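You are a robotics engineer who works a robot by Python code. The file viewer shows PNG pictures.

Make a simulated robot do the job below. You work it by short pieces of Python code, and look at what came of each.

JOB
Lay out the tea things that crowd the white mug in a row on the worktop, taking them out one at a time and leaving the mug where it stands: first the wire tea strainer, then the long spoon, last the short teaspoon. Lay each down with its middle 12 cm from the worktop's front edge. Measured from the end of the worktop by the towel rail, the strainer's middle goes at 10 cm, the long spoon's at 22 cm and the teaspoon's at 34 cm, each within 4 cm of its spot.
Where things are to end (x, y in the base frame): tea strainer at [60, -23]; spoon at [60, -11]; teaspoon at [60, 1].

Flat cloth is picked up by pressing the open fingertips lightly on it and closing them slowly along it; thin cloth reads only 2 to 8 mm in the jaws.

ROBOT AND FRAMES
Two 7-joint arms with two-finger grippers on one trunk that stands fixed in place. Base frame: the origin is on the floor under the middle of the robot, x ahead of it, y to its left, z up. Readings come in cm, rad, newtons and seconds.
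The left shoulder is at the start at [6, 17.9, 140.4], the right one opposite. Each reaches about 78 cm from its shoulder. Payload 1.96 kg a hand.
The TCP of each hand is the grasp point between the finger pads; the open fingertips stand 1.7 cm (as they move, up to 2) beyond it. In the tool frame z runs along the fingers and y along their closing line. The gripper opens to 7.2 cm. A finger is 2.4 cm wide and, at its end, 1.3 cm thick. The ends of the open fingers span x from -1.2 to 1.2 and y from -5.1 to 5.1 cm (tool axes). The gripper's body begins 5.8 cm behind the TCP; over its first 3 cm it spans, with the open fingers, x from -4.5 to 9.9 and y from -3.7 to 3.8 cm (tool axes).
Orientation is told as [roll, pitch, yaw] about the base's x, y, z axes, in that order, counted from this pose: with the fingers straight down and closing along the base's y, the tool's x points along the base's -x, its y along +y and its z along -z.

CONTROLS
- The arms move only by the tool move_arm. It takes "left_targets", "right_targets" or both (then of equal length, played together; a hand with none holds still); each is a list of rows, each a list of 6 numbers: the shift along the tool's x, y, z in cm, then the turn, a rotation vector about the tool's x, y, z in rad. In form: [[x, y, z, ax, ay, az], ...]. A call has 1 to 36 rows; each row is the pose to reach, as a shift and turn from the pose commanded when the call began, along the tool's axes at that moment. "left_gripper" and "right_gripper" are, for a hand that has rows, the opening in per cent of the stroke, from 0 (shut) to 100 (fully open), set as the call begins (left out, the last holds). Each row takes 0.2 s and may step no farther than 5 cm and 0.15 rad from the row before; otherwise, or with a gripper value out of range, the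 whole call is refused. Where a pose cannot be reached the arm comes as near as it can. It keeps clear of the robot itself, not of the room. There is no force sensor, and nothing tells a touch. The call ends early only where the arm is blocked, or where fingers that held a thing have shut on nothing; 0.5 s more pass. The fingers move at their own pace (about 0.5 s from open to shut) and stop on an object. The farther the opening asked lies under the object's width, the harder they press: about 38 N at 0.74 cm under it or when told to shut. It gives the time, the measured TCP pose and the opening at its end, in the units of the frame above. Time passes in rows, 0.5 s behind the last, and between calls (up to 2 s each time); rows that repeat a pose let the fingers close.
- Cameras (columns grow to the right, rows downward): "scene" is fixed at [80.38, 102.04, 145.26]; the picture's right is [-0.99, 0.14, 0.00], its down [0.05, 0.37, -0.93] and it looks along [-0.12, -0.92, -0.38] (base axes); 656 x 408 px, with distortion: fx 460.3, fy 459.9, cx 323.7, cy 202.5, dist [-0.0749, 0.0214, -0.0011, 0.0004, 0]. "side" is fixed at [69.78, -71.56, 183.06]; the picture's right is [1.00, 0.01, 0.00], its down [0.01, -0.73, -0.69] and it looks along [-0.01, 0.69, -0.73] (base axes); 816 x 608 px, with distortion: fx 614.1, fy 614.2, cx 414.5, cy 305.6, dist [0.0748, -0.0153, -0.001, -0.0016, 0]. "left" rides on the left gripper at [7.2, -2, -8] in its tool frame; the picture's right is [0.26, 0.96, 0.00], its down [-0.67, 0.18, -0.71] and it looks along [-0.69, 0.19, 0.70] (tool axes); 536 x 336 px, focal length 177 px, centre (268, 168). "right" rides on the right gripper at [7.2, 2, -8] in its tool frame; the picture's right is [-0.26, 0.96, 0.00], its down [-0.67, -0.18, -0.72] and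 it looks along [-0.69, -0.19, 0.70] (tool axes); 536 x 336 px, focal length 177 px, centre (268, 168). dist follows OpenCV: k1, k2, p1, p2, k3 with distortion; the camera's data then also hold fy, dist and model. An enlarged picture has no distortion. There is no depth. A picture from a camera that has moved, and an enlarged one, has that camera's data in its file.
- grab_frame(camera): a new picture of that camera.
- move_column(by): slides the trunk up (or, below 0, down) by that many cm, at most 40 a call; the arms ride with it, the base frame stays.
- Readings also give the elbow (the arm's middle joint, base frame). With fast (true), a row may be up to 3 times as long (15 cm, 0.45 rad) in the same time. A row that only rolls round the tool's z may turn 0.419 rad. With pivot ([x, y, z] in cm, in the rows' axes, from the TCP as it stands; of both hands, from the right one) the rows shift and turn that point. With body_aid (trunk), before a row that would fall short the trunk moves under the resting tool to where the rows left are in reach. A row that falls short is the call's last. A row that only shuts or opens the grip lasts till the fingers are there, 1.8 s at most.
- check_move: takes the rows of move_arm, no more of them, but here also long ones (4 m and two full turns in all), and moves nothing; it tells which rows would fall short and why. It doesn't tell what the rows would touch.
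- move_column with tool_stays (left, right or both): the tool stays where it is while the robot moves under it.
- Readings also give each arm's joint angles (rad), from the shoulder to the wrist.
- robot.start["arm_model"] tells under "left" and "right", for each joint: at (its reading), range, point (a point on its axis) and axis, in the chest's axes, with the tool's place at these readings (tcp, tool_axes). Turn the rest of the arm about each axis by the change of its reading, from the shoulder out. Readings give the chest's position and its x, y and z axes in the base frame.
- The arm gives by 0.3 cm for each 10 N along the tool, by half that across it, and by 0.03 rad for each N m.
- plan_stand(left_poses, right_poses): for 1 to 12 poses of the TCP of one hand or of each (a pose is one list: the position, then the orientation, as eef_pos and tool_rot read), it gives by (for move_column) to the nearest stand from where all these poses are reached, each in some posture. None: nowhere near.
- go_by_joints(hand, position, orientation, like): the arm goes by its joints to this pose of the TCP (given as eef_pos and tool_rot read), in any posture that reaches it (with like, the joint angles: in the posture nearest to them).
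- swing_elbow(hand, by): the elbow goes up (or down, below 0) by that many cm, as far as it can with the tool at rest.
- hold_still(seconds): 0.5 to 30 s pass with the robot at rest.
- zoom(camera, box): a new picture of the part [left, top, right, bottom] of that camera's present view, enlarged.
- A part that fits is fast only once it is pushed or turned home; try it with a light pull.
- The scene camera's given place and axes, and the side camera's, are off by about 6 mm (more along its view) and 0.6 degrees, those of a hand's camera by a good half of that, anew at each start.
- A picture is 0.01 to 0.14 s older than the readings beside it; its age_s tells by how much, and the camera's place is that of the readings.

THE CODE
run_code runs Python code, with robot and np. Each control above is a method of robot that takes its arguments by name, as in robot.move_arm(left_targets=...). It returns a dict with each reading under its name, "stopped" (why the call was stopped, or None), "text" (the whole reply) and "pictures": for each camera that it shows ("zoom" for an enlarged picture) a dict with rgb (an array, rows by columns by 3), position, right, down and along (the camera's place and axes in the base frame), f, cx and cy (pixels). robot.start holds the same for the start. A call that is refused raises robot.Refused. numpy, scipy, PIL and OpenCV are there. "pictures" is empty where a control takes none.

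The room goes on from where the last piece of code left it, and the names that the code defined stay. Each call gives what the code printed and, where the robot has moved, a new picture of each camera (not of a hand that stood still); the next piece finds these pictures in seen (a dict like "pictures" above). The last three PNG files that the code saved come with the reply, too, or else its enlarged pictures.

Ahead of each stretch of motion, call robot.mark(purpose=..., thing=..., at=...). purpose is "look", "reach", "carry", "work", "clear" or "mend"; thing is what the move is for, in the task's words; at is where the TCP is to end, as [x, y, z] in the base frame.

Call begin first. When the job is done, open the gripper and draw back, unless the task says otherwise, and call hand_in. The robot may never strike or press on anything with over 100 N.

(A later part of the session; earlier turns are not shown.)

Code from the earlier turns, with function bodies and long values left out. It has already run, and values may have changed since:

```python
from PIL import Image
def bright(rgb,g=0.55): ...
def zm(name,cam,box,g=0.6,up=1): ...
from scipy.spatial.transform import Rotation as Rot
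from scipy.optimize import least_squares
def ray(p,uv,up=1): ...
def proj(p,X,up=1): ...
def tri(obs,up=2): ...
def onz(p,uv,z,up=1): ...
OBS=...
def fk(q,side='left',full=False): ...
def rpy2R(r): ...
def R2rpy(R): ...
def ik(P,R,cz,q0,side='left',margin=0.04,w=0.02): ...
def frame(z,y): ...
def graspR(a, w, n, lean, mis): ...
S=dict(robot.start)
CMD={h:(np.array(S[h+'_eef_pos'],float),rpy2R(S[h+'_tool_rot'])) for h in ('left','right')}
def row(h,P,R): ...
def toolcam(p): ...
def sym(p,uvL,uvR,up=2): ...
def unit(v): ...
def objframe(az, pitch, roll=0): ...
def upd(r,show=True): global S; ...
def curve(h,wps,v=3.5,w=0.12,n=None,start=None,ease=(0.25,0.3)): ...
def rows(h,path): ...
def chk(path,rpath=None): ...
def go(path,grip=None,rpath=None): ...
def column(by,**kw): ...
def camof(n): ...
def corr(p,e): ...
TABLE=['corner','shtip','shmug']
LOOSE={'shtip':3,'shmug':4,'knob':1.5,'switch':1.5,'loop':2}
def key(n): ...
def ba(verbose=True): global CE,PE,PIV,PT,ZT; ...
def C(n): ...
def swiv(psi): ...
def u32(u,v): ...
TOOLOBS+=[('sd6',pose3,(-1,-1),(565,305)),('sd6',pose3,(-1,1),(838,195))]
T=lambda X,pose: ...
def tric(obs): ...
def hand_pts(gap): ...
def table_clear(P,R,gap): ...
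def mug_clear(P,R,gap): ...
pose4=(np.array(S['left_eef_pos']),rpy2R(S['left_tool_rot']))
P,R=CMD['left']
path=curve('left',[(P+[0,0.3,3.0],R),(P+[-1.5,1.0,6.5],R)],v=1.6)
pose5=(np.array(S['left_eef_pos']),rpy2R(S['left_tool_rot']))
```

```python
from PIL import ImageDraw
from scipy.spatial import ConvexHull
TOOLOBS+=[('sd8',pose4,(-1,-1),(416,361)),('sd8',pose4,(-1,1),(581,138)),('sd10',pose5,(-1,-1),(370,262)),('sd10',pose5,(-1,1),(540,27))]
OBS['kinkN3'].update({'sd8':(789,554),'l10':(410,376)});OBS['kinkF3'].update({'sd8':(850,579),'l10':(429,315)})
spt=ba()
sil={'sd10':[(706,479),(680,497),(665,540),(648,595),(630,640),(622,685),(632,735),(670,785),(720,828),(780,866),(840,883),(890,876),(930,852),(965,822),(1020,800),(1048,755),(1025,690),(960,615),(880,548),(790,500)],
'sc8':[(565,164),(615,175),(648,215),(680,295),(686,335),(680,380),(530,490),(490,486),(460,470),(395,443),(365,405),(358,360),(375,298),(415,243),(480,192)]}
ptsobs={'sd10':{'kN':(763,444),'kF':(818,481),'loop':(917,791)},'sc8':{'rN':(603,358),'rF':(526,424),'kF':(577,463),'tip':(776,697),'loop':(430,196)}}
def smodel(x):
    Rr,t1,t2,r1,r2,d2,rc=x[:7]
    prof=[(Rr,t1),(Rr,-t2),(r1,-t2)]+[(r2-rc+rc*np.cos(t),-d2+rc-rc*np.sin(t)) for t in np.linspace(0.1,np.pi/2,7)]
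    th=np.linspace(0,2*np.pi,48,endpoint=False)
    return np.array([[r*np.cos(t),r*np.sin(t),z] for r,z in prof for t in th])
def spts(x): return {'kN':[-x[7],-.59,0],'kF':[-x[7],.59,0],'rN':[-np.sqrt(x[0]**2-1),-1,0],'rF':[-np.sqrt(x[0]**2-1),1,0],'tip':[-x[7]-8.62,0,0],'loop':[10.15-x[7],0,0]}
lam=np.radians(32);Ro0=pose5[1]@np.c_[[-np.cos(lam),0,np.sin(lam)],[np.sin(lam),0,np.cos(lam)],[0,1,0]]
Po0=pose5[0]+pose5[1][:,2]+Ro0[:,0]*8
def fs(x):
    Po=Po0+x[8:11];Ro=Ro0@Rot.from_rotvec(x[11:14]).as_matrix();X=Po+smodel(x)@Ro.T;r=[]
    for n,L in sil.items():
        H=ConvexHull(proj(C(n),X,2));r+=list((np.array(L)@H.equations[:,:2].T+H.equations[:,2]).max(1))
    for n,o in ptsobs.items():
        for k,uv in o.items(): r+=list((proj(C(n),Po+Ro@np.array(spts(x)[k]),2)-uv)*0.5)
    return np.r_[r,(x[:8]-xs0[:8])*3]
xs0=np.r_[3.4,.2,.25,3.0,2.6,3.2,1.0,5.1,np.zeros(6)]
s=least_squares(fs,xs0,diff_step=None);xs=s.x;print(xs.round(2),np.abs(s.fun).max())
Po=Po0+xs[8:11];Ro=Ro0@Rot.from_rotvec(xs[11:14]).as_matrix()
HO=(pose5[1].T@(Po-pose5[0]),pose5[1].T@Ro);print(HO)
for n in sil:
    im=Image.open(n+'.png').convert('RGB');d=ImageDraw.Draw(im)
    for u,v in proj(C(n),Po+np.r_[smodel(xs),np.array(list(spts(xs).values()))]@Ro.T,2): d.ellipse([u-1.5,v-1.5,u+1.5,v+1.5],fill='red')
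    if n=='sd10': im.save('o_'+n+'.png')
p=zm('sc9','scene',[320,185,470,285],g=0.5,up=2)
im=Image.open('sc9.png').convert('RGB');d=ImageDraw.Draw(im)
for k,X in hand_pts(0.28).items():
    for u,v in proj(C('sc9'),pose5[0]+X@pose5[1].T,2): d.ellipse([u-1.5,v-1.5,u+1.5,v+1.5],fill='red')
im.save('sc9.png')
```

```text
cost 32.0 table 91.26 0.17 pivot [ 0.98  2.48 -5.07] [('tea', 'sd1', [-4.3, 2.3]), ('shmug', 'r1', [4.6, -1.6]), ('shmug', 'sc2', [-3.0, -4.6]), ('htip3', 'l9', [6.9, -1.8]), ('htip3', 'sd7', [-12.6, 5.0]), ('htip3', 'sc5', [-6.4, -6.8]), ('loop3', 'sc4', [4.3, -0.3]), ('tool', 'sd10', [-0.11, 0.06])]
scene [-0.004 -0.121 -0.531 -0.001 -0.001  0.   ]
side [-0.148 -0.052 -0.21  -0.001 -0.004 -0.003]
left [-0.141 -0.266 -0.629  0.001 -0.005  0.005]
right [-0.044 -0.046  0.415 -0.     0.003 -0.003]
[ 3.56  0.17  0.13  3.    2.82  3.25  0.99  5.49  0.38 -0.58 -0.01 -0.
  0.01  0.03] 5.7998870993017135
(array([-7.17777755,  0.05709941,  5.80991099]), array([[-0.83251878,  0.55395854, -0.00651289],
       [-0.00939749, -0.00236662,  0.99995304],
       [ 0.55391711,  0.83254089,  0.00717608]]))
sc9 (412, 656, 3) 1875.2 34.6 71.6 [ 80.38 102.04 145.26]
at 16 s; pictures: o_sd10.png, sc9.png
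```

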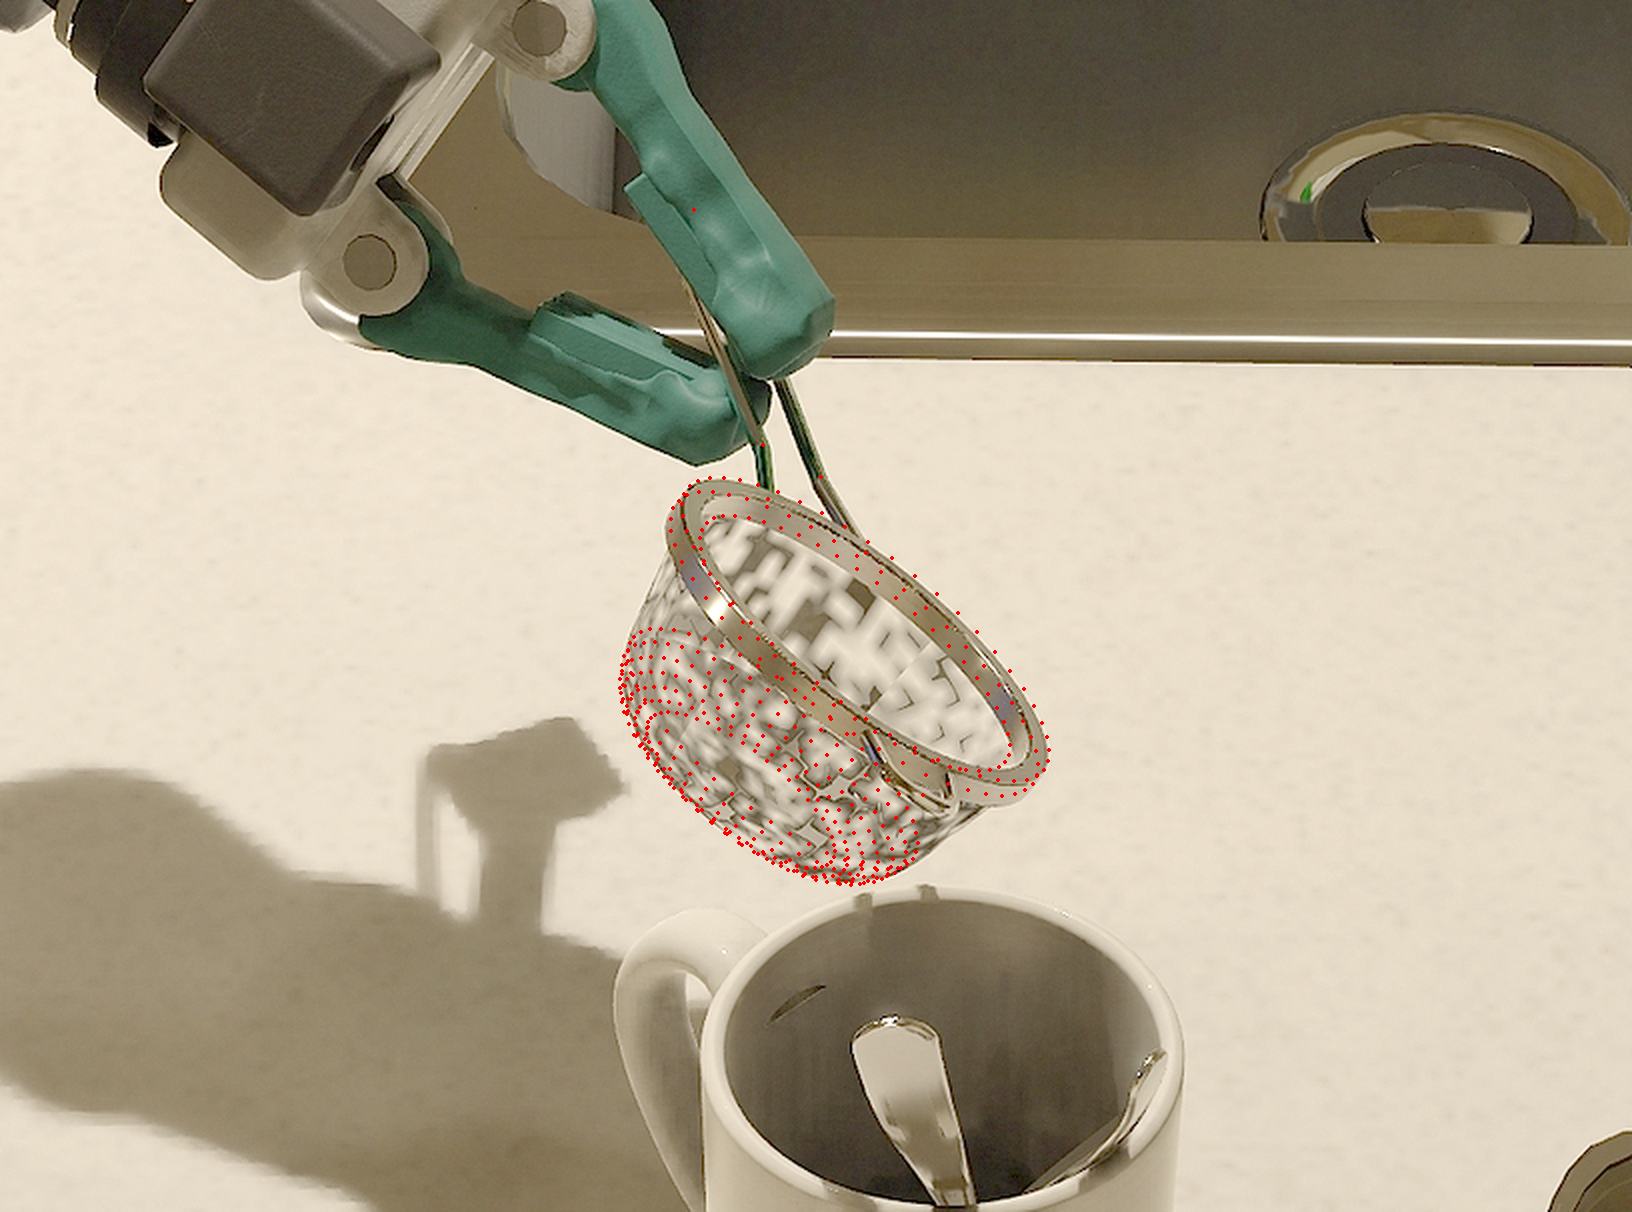

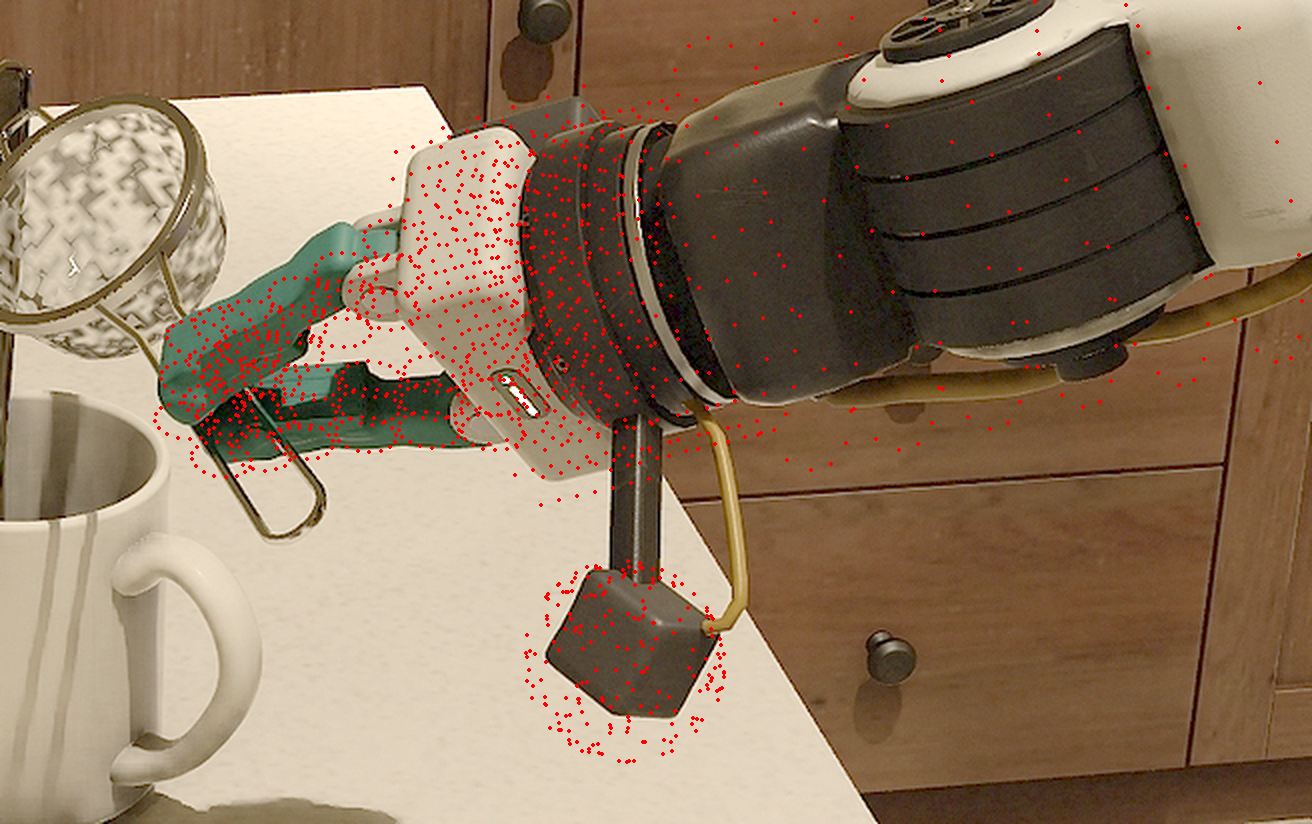

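```python
HO=(np.array([-7.18,0.0,5.81]),np.c_[[-0.8325,0,0.554],[0.554,0,0.8325],[0,1,0]])
def place_strainer(az,pitch,rho,gap=0.15):
    a,w,n=objframe(az,pitch,rho);Ro=np.c_[a,w,n];R=Rot.from_matrix(Ro@HO[1].T).as_matrix()
    a0,w0,_=objframe(az,0)
    c=np.array([60,-23,0.])+a0*3.6+w0*3.0*np.sin(np.radians(rho));c[2]=91.3+gap-(smodel(xs)@Ro.T)[:,2].min()
    return c-R@HO[0]-[0,0,0.1],R
def slerp(Ra,Rb,u): return Ra@Rot.from_rotvec(u*Rot.from_matrix(Ra.T@Rb).as_rotvec()).as_matrix()
def carry(Pp,Rp):
    R=CMD['left'][1]
    return curve('left',[([57.5,20,107.5],slerp(R,Rp,0.12)),([54,3,105],slerp(R,Rp,0.55)),(Pp+[-0.3,3,4.5],slerp(R,Rp,0.96)),(Pp+[0,0,0.8],Rp)],v=4.0)+[(Pp+[0,0,0.3],Rp),(Pp,Rp)]
for az,rho in ((135,12),(135,16),(138,16),(138,20),(140,20)):
    Pp,Rp=place_strainer(az,1,rho);print(az,rho,Pp.round(2),table_clear(Pp,Rp,1.5));chk(carry(Pp,Rp))
```

```text
135 12 [ 55.89 -19.19  94.95] {'palm': 0.6, 'box': 3.1, 'flange': 1.6, 'wrist': 5.2, 'cam': 1.2, 'f-': 1.3, 'f+': 4.1}
20 rows: every row is in reach
135 16 [ 56.04 -19.04  95.09] {'palm': 1.1, 'box': 3.7, 'flange': 2.2, 'wrist': 5.6, 'cam': 1.4, 'f-': 1.3, 'f+': 4.1}
20 rows: every row is in reach
138 16 [ 55.84 -19.25  95.09] {'palm': 1.1, 'box': 3.7, 'flange': 2.3, 'wrist': 5.5, 'cam': 1.8, 'f-': 1.3, 'f+': 4.1}
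20 rows: every row is in reach
138 20 [ 55.98 -19.09  95.22] {'palm': 1.5, 'box': 4.2, 'flange': 2.8, 'wrist': 6.0, 'cam': 2.0, 'f-': 1.4, 'f+': 4.1}
20 rows: every row is in reach
140 20 [ 55.85 -19.23  95.22] {'palm': 1.5, 'box': 4.2, 'flange': 2.9, 'wrist': 5.9, 'cam': 2.2, 'f-': 1.4, 'f+': 4.1}
20 rows: every row is in reach
at 16 s; pictures: scene, side
```

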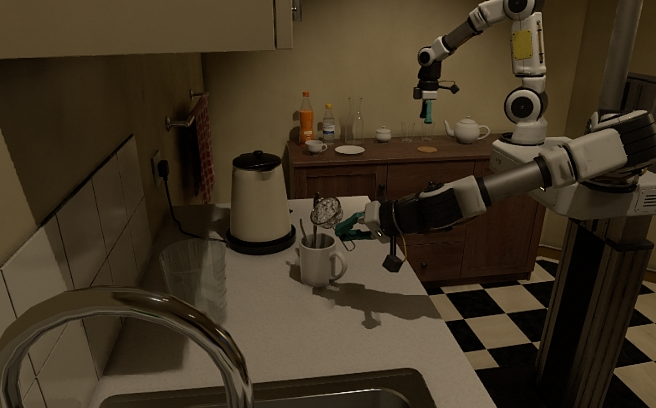

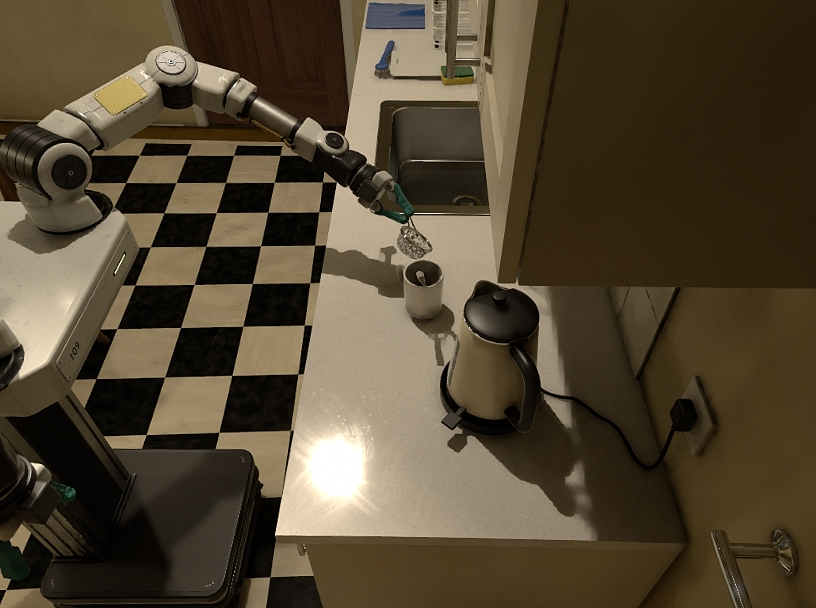

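```python
Pp,Rp=place_strainer(138,1,17);path=carry(Pp,Rp)
for P,R in path:
    c=P+R@HO[0];print(c.round(1),round(np.linalg.norm(c[:2]-[69.5,9])-4.7,1),min(table_clear(P,R,0.3).values()),min(mug_clear(P,R,0.3).values()))
robot.mark(purpose="carry",thing="wire tea strainer",at=[float(x) for x in Pp])
if chk(path): go(path)
pose6=(np.array(S['left_eef_pos']),rpy2R(S['left_tool_rot']))
def zat(name,cam,X,hw,g=0.55,up=2):
    p=robot.grab_frame(camera=cam)['pictures'][cam];u,v=proj(p,X);H,W=p['rgb'].shape[:2];hh=hw*H/W
    u=min(max(u,hw),W-hw);v=min(max(v,hh),H-hh)
    return zm(name,cam,[int(round(u-hw)),int(round(v-hh)),int(round(u+hw)),int(round(v+hh))],g,up)
zat('r3','right',[60,-23,93],55);zat('sc10','scene',[57,-23,94],55);zat('l13','left',[62,-25,92],60)
```

```text
[ 67.8  15.9 108.2] 2.5 12.3 6.3
[ 66.3  15.4 108.2] 2.4 12.4 6.2
[ 64.3  14.4 108.3] 2.9 12.5 6.5
[ 61.9  12.8 108.2] 3.8 12.6 7.2
[ 60.3   9.8 108. ] 4.5 12.6 8.4
[ 59.6   6.4 107.5] 5.5 12.3 10.1
[ 59.3   3.  106.7] 7.1 11.9 11.0
[ 59.3  -0.5 106. ] 9.3 11.4 12.4
[ 59.5  -4.  105.2] 11.7 10.9 14.3
[ 60.   -7.4 104.4] 14.3 10.3 16.5
[ 60.6 -10.8 103.6] 17.1 9.6 18.9
[ 61.3 -14.2 102.7] 19.9 8.8 21.7
[ 62.  -17.5 101.7] 22.9 7.7 24.5
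[ 62.5 -20.3 100.5] 25.4 6.5 27.0
[ 62.9 -22.4  99.2] 27.4 5.2 29.0
[ 63.1 -23.6  97.6] 28.6 3.8 30.1
[ 63.2 -24.4  96.5] 29.3 2.6 30.8
[ 63.3 -24.8  95.8] 29.6 2.0 31.2
[ 63.3 -24.8  95.3] 29.6 1.5 31.2
[ 63.3 -24.8  95. ] 29.6 1.2 31.2
20 rows: every row is in reach
t 21.0 stopped None L [55.94, -19.41, 95.28] [1.327, -0.176, -1.306] w 0.28 q [-0.483, 1.869, 1.23, 0.771, 0.222, -1.424, -2.531] chest [0.17, -0.17, 122.28]
 reading-cmd [ 0.06 -0.2   0.15] [ 0.     0.004 -0.005]
r3 (336, 536, 3) 861.5 -365.0 170.4 [ 19.89 -39.23 122.6 ]
sc10 (412, 656, 3) 2736.4 200.9 217.4 [ 80.38 102.04 145.26]
l13 (336, 536, 3) 790.2 477.9 188.1 [ 46.03 -14.42  94.04]
at 21 s; pictures: scene, left, side, r3.png, sc10.png, l13.png
```

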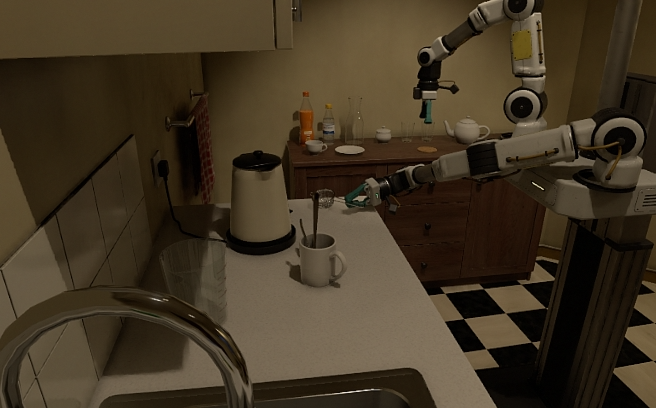

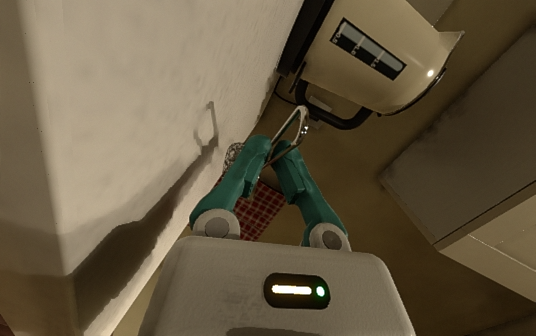

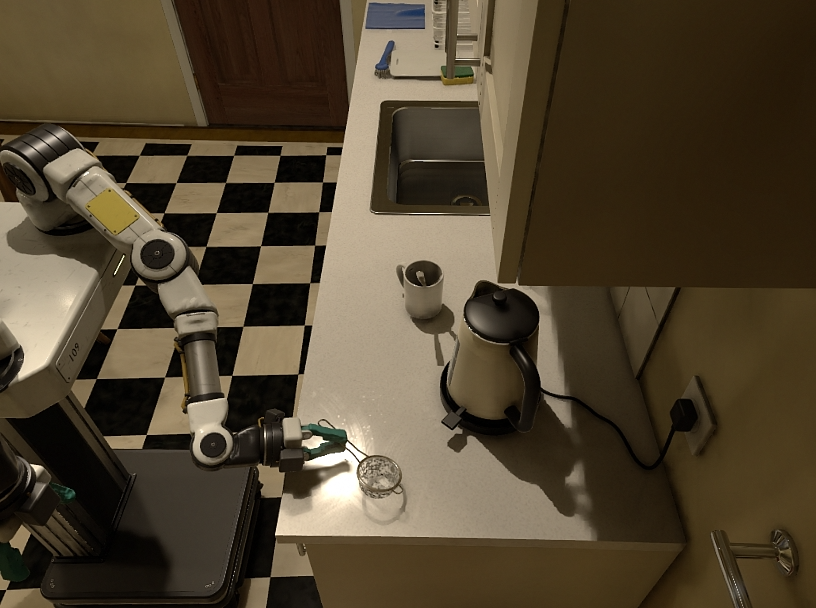

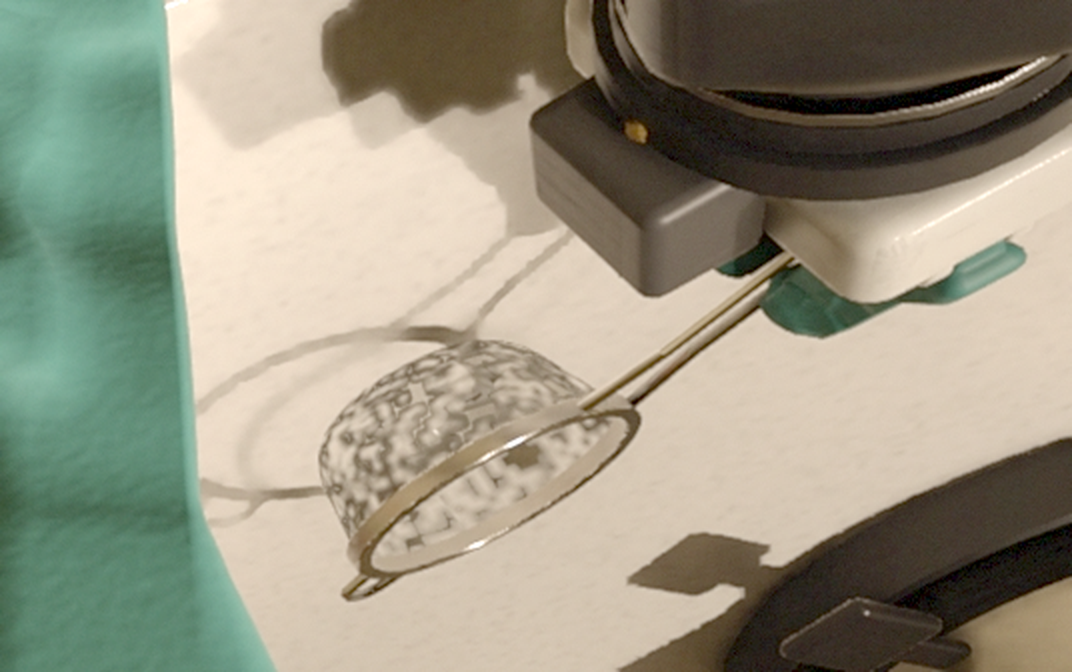

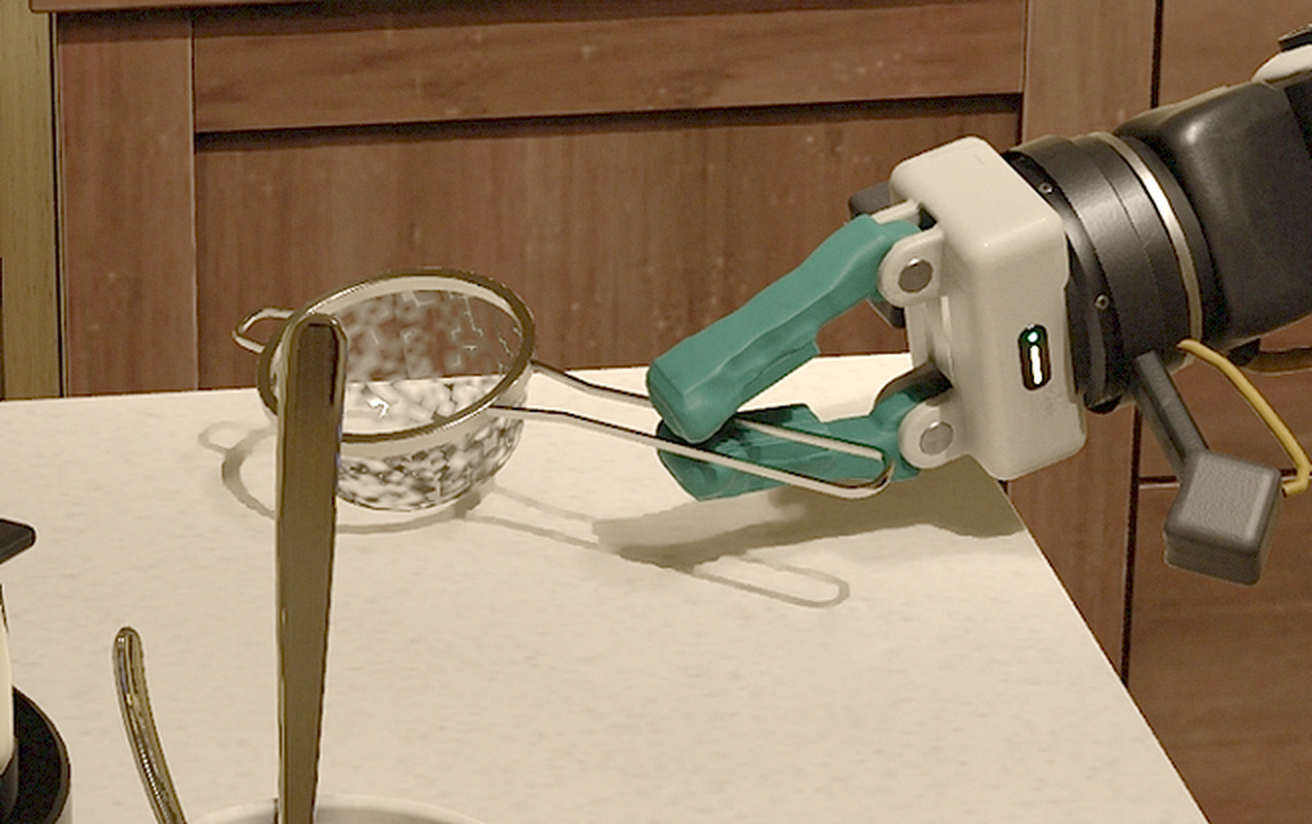

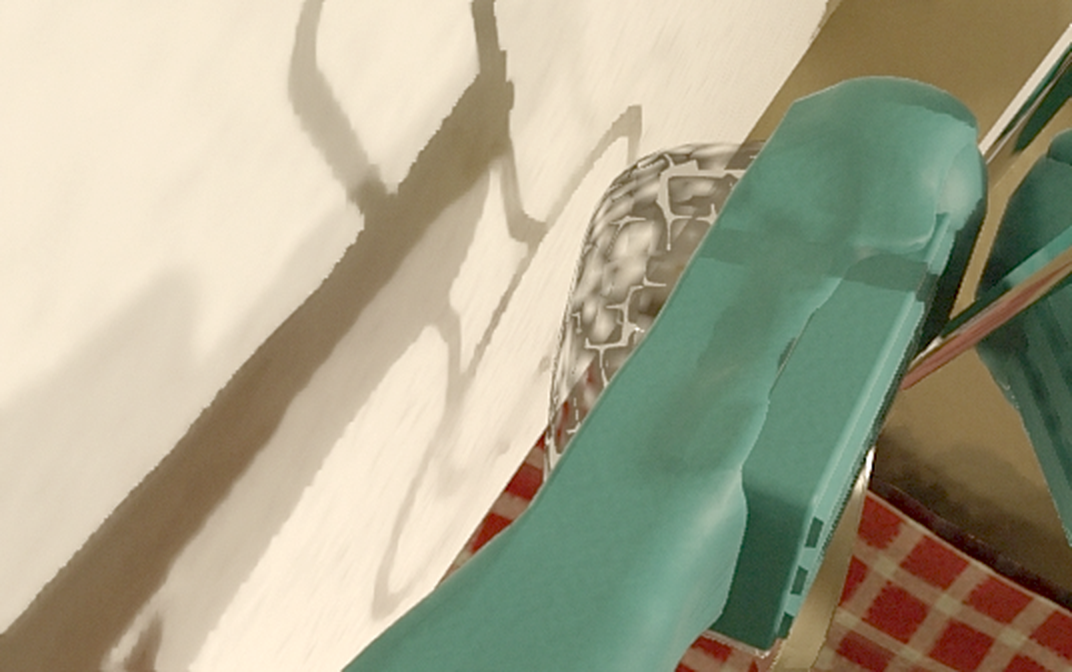

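```python
for uv in ((835,0),(343,671)):
    o,d=ray(C('l13'),uv,2);print(o.round(2),(o+d*(-32.8-o[1])/d[1]).round(2),d[2]/d[1])
X=pose6[0]+(HO[0]+smodel(xs)@HO[1].T)@pose6[1].T;print('lowest',X[:,2].min())
print('tip shadow',tric({'sc10':(842,597),'l13':(845,597)}) if 0 else '')
zat('sc11','scene',[70.5,11,103],55);zat('sd11','side',[70.3,12,102],40);zat('r4','right',[70.5,11,102],30)
```

```text
[ 45.59 -13.99  93.71] [102.93 -32.8   90.97] 0.14580308497905328
[ 45.59 -13.99  93.71] [ 63.39 -32.8   90.71] 0.15969213997989987
lowest 91.4660509413529
tip shadow 
sc11 (412, 656, 3) 2738.4 398.1 83.2 [ 80.38 102.04 145.26]
sd11 (606, 816, 3) 6201.6 321.8 571.2 [ 69.78 -71.56 183.06]
r4 (336, 536, 3) 1580.5 -1858.1 11.7 [ 19.89 -39.23 122.6 ]
at 21 s; pictures: sc11.png, sd11.png, r4.png
```

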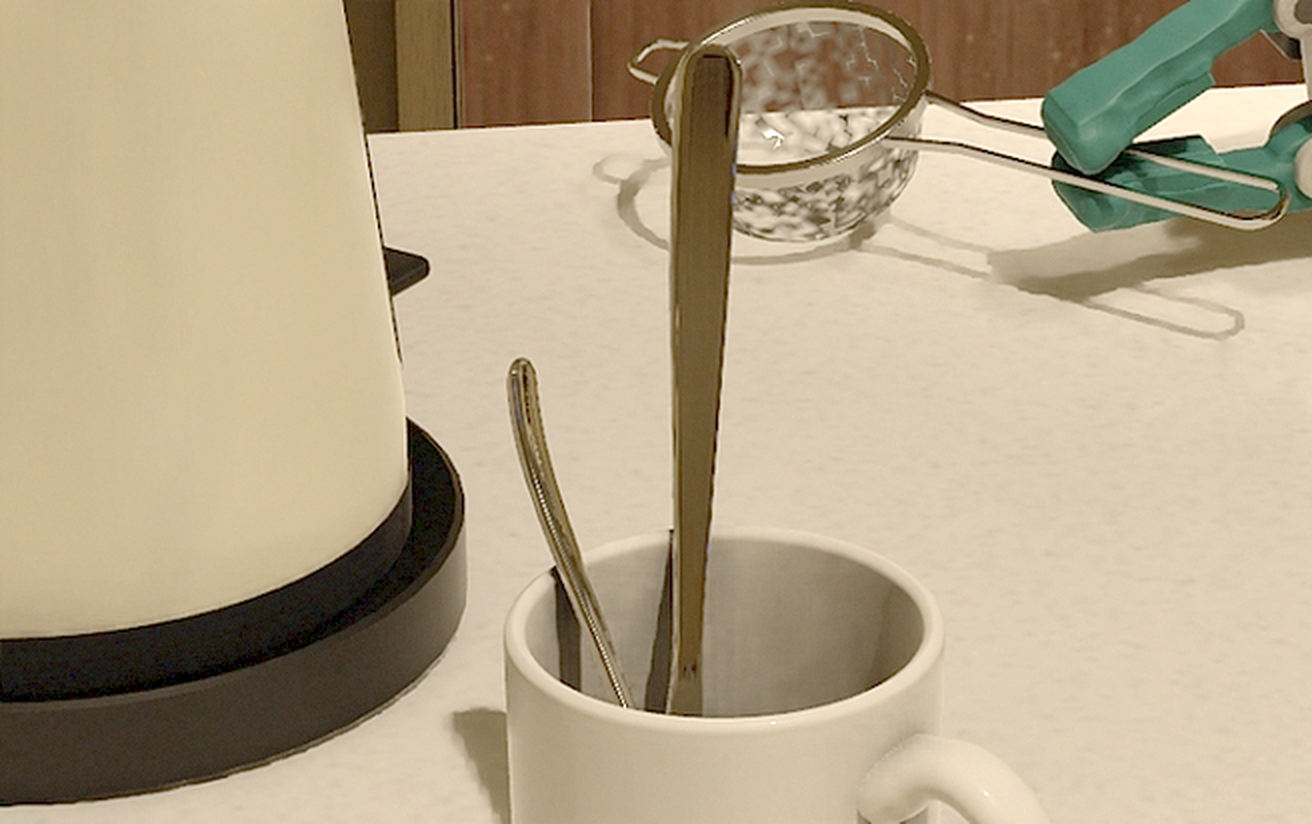

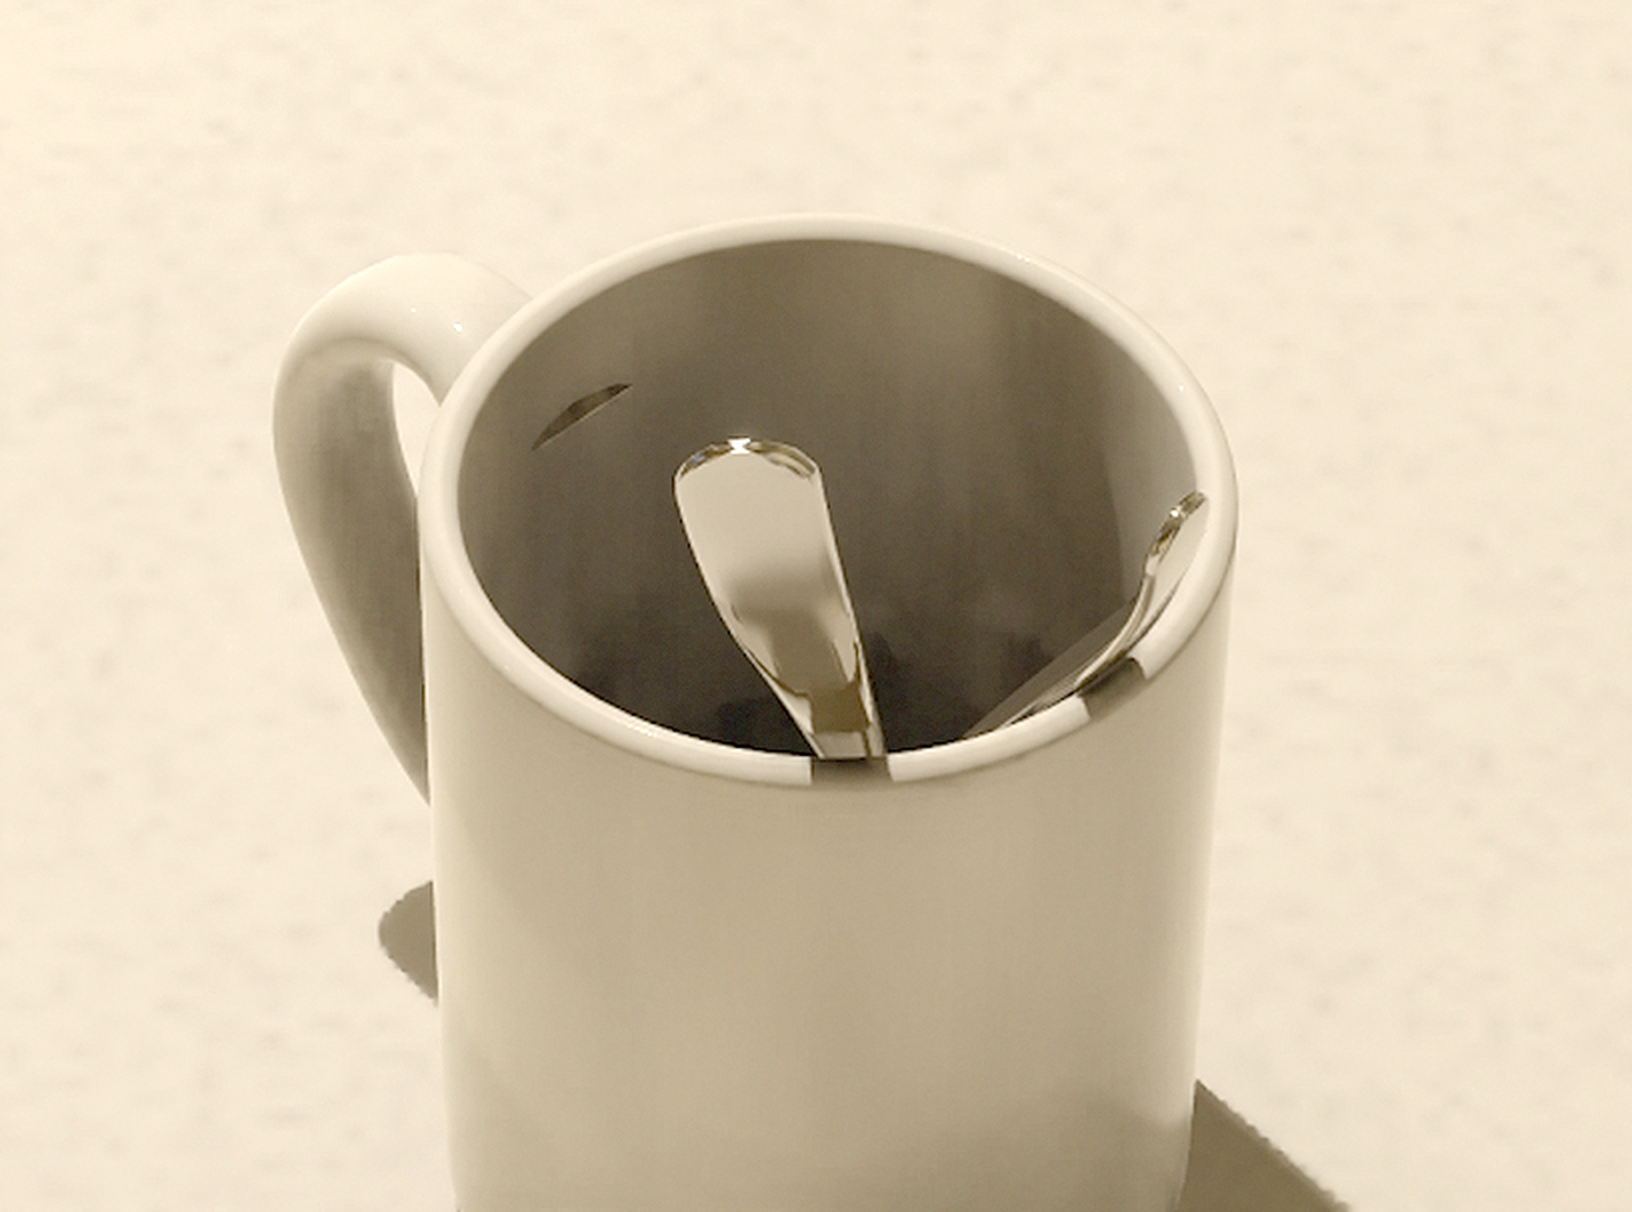

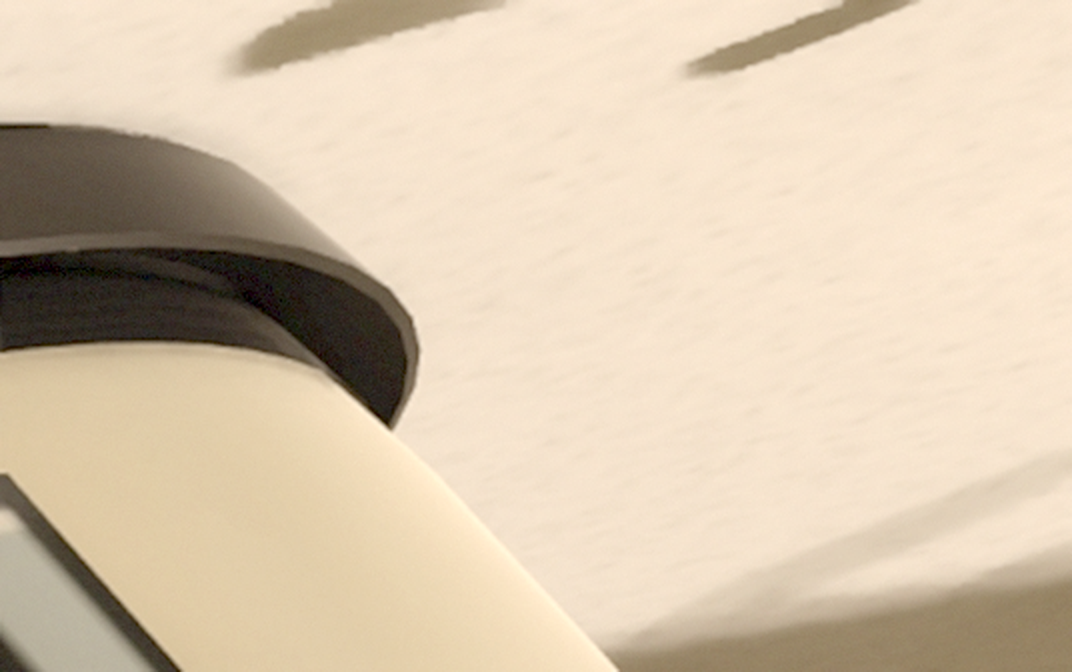

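```python
OBS['shF']={'sc10':(462,517),'l13':(533,238),'r3':(472,335)};OBS['shN']={'sc10':(488,490),'l13':(462,382),'r3':(385,333)}
TABLE+=['shF','shN'];LOOSE['shF']=LOOSE['shN']=2.5
OBS['rootF6']={'sc10':(490,409),'r3':(634,402)};OBS['rootN6']={'sc10':(533,367),'r3':(584,406)}
OBS['spoon']['sc11']=(709,45);OBS['spoon']['sd11']=(740,440)
TOOLOBS+=[('sc10',pose6,(1,1),(915,274)),('sc10',pose6,(1,-1),(935,437))]
spt=ba()
for k in ('shF','shN','corner','spoon','tea','rootF6','rootN6'): print(k,PT[k].round(2))
print((pose6[0]+(HO[0]+np.array([spts(xs)['rF'],spts(xs)['rN']])@HO[1].T)@pose6[1].T).round(2))
for uv in ((835,0),(343,671)):
    o,d=ray(C('l13'),uv,2);print(o.round(2),(o+d*(-32.8-o[1])/d[1]).round(2))
print(PE[key('l13')].round(3))
```

```text
cost 41.4 table 91.07 0.09 pivot [ 0.93  2.49 -5.04] [('spoon', 'r1', [-1.6, -4.2]), ('tea', 'sd1', [-5.7, 2.2]), ('shmug', 'l1', [-0.6, -4.8]), ('htip3', 'l9', [6.9, -2.5]), ('htip3', 'sd7', [-12.5, 5.0]), ('htip3', 'sc5', [-6.7, -8.5]), ('shN', 'sc10', [-5.7, -3.8]), ('shN', 'r3', [8.3, -1.0])]
scene [-0.02  -0.242 -0.663 -0.003 -0.001  0.002]
side [-0.024  0.036 -0.433 -0.001 -0.004 -0.002]
left [-0.142 -0.283 -0.651  0.001 -0.004  0.007]
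right [ 0.006 -0.03   0.354 -0.     0.003 -0.001]
shF [ 61.83 -23.55  91.07]
shN [ 61.05 -25.34  91.07]
corner [ 47.88 -32.91  91.07]
spoon [ 69.17   7.07 108.66]
tea [ 73.19  11.1  104.21]
rootF6 [ 61.4  -21.6   94.69]
rootN6 [ 60.15 -23.02  95.24]
[[ 61.42 -21.99  94.81]
 [ 60.12 -23.4   95.4 ]]
[ 45.57 -13.98  93.71] [102.99 -32.8   91.02]
[ 45.57 -13.98  93.71] [ 63.39 -32.8   90.71]
[ 0.006  0.022 -0.001 -0.     0.    -0.   ]
at 21 s; pictures: none, as the robot has not moved
```

```python
P,R=CMD['left']
robot.mark(purpose="clear",thing="wire tea strainer",at=[float(x) for x in P+[-5,-0.4,0]])
go([(P-[0,0,0.3],R),(P-[0,0,0.35],R)],36)
zat('sd12','side',[58,-21,94],70);zat('sc12','scene',[57,-23,94],55);zat('l14','left',[58,-21,93],90);
```

```text
t 22.4 stopped None L [55.8, -19.14, 94.86] [1.327, -0.175, -1.303] w 2.61 q [-0.489, 1.876, 1.227, 0.759, 0.222, -1.422, -2.524] chest [0.16, -0.18, 122.28]
 reading-cmd [-0.08  0.07  0.08] [ 0.001  0.005 -0.002]
sd12 (606, 816, 3) 3599.3 812.2 -578.8 [ 69.78 -71.56 183.06]
sc12 (412, 656, 3) 2736.4 200.9 217.4 [ 80.38 102.04 145.26]
l14 (336, 536, 3) 526.1 360.2 205.2 [ 46.04 -14.44  93.69]
at 22 s; pictures: scene, left, side, sd12.png, sc12.png, l14.png
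```

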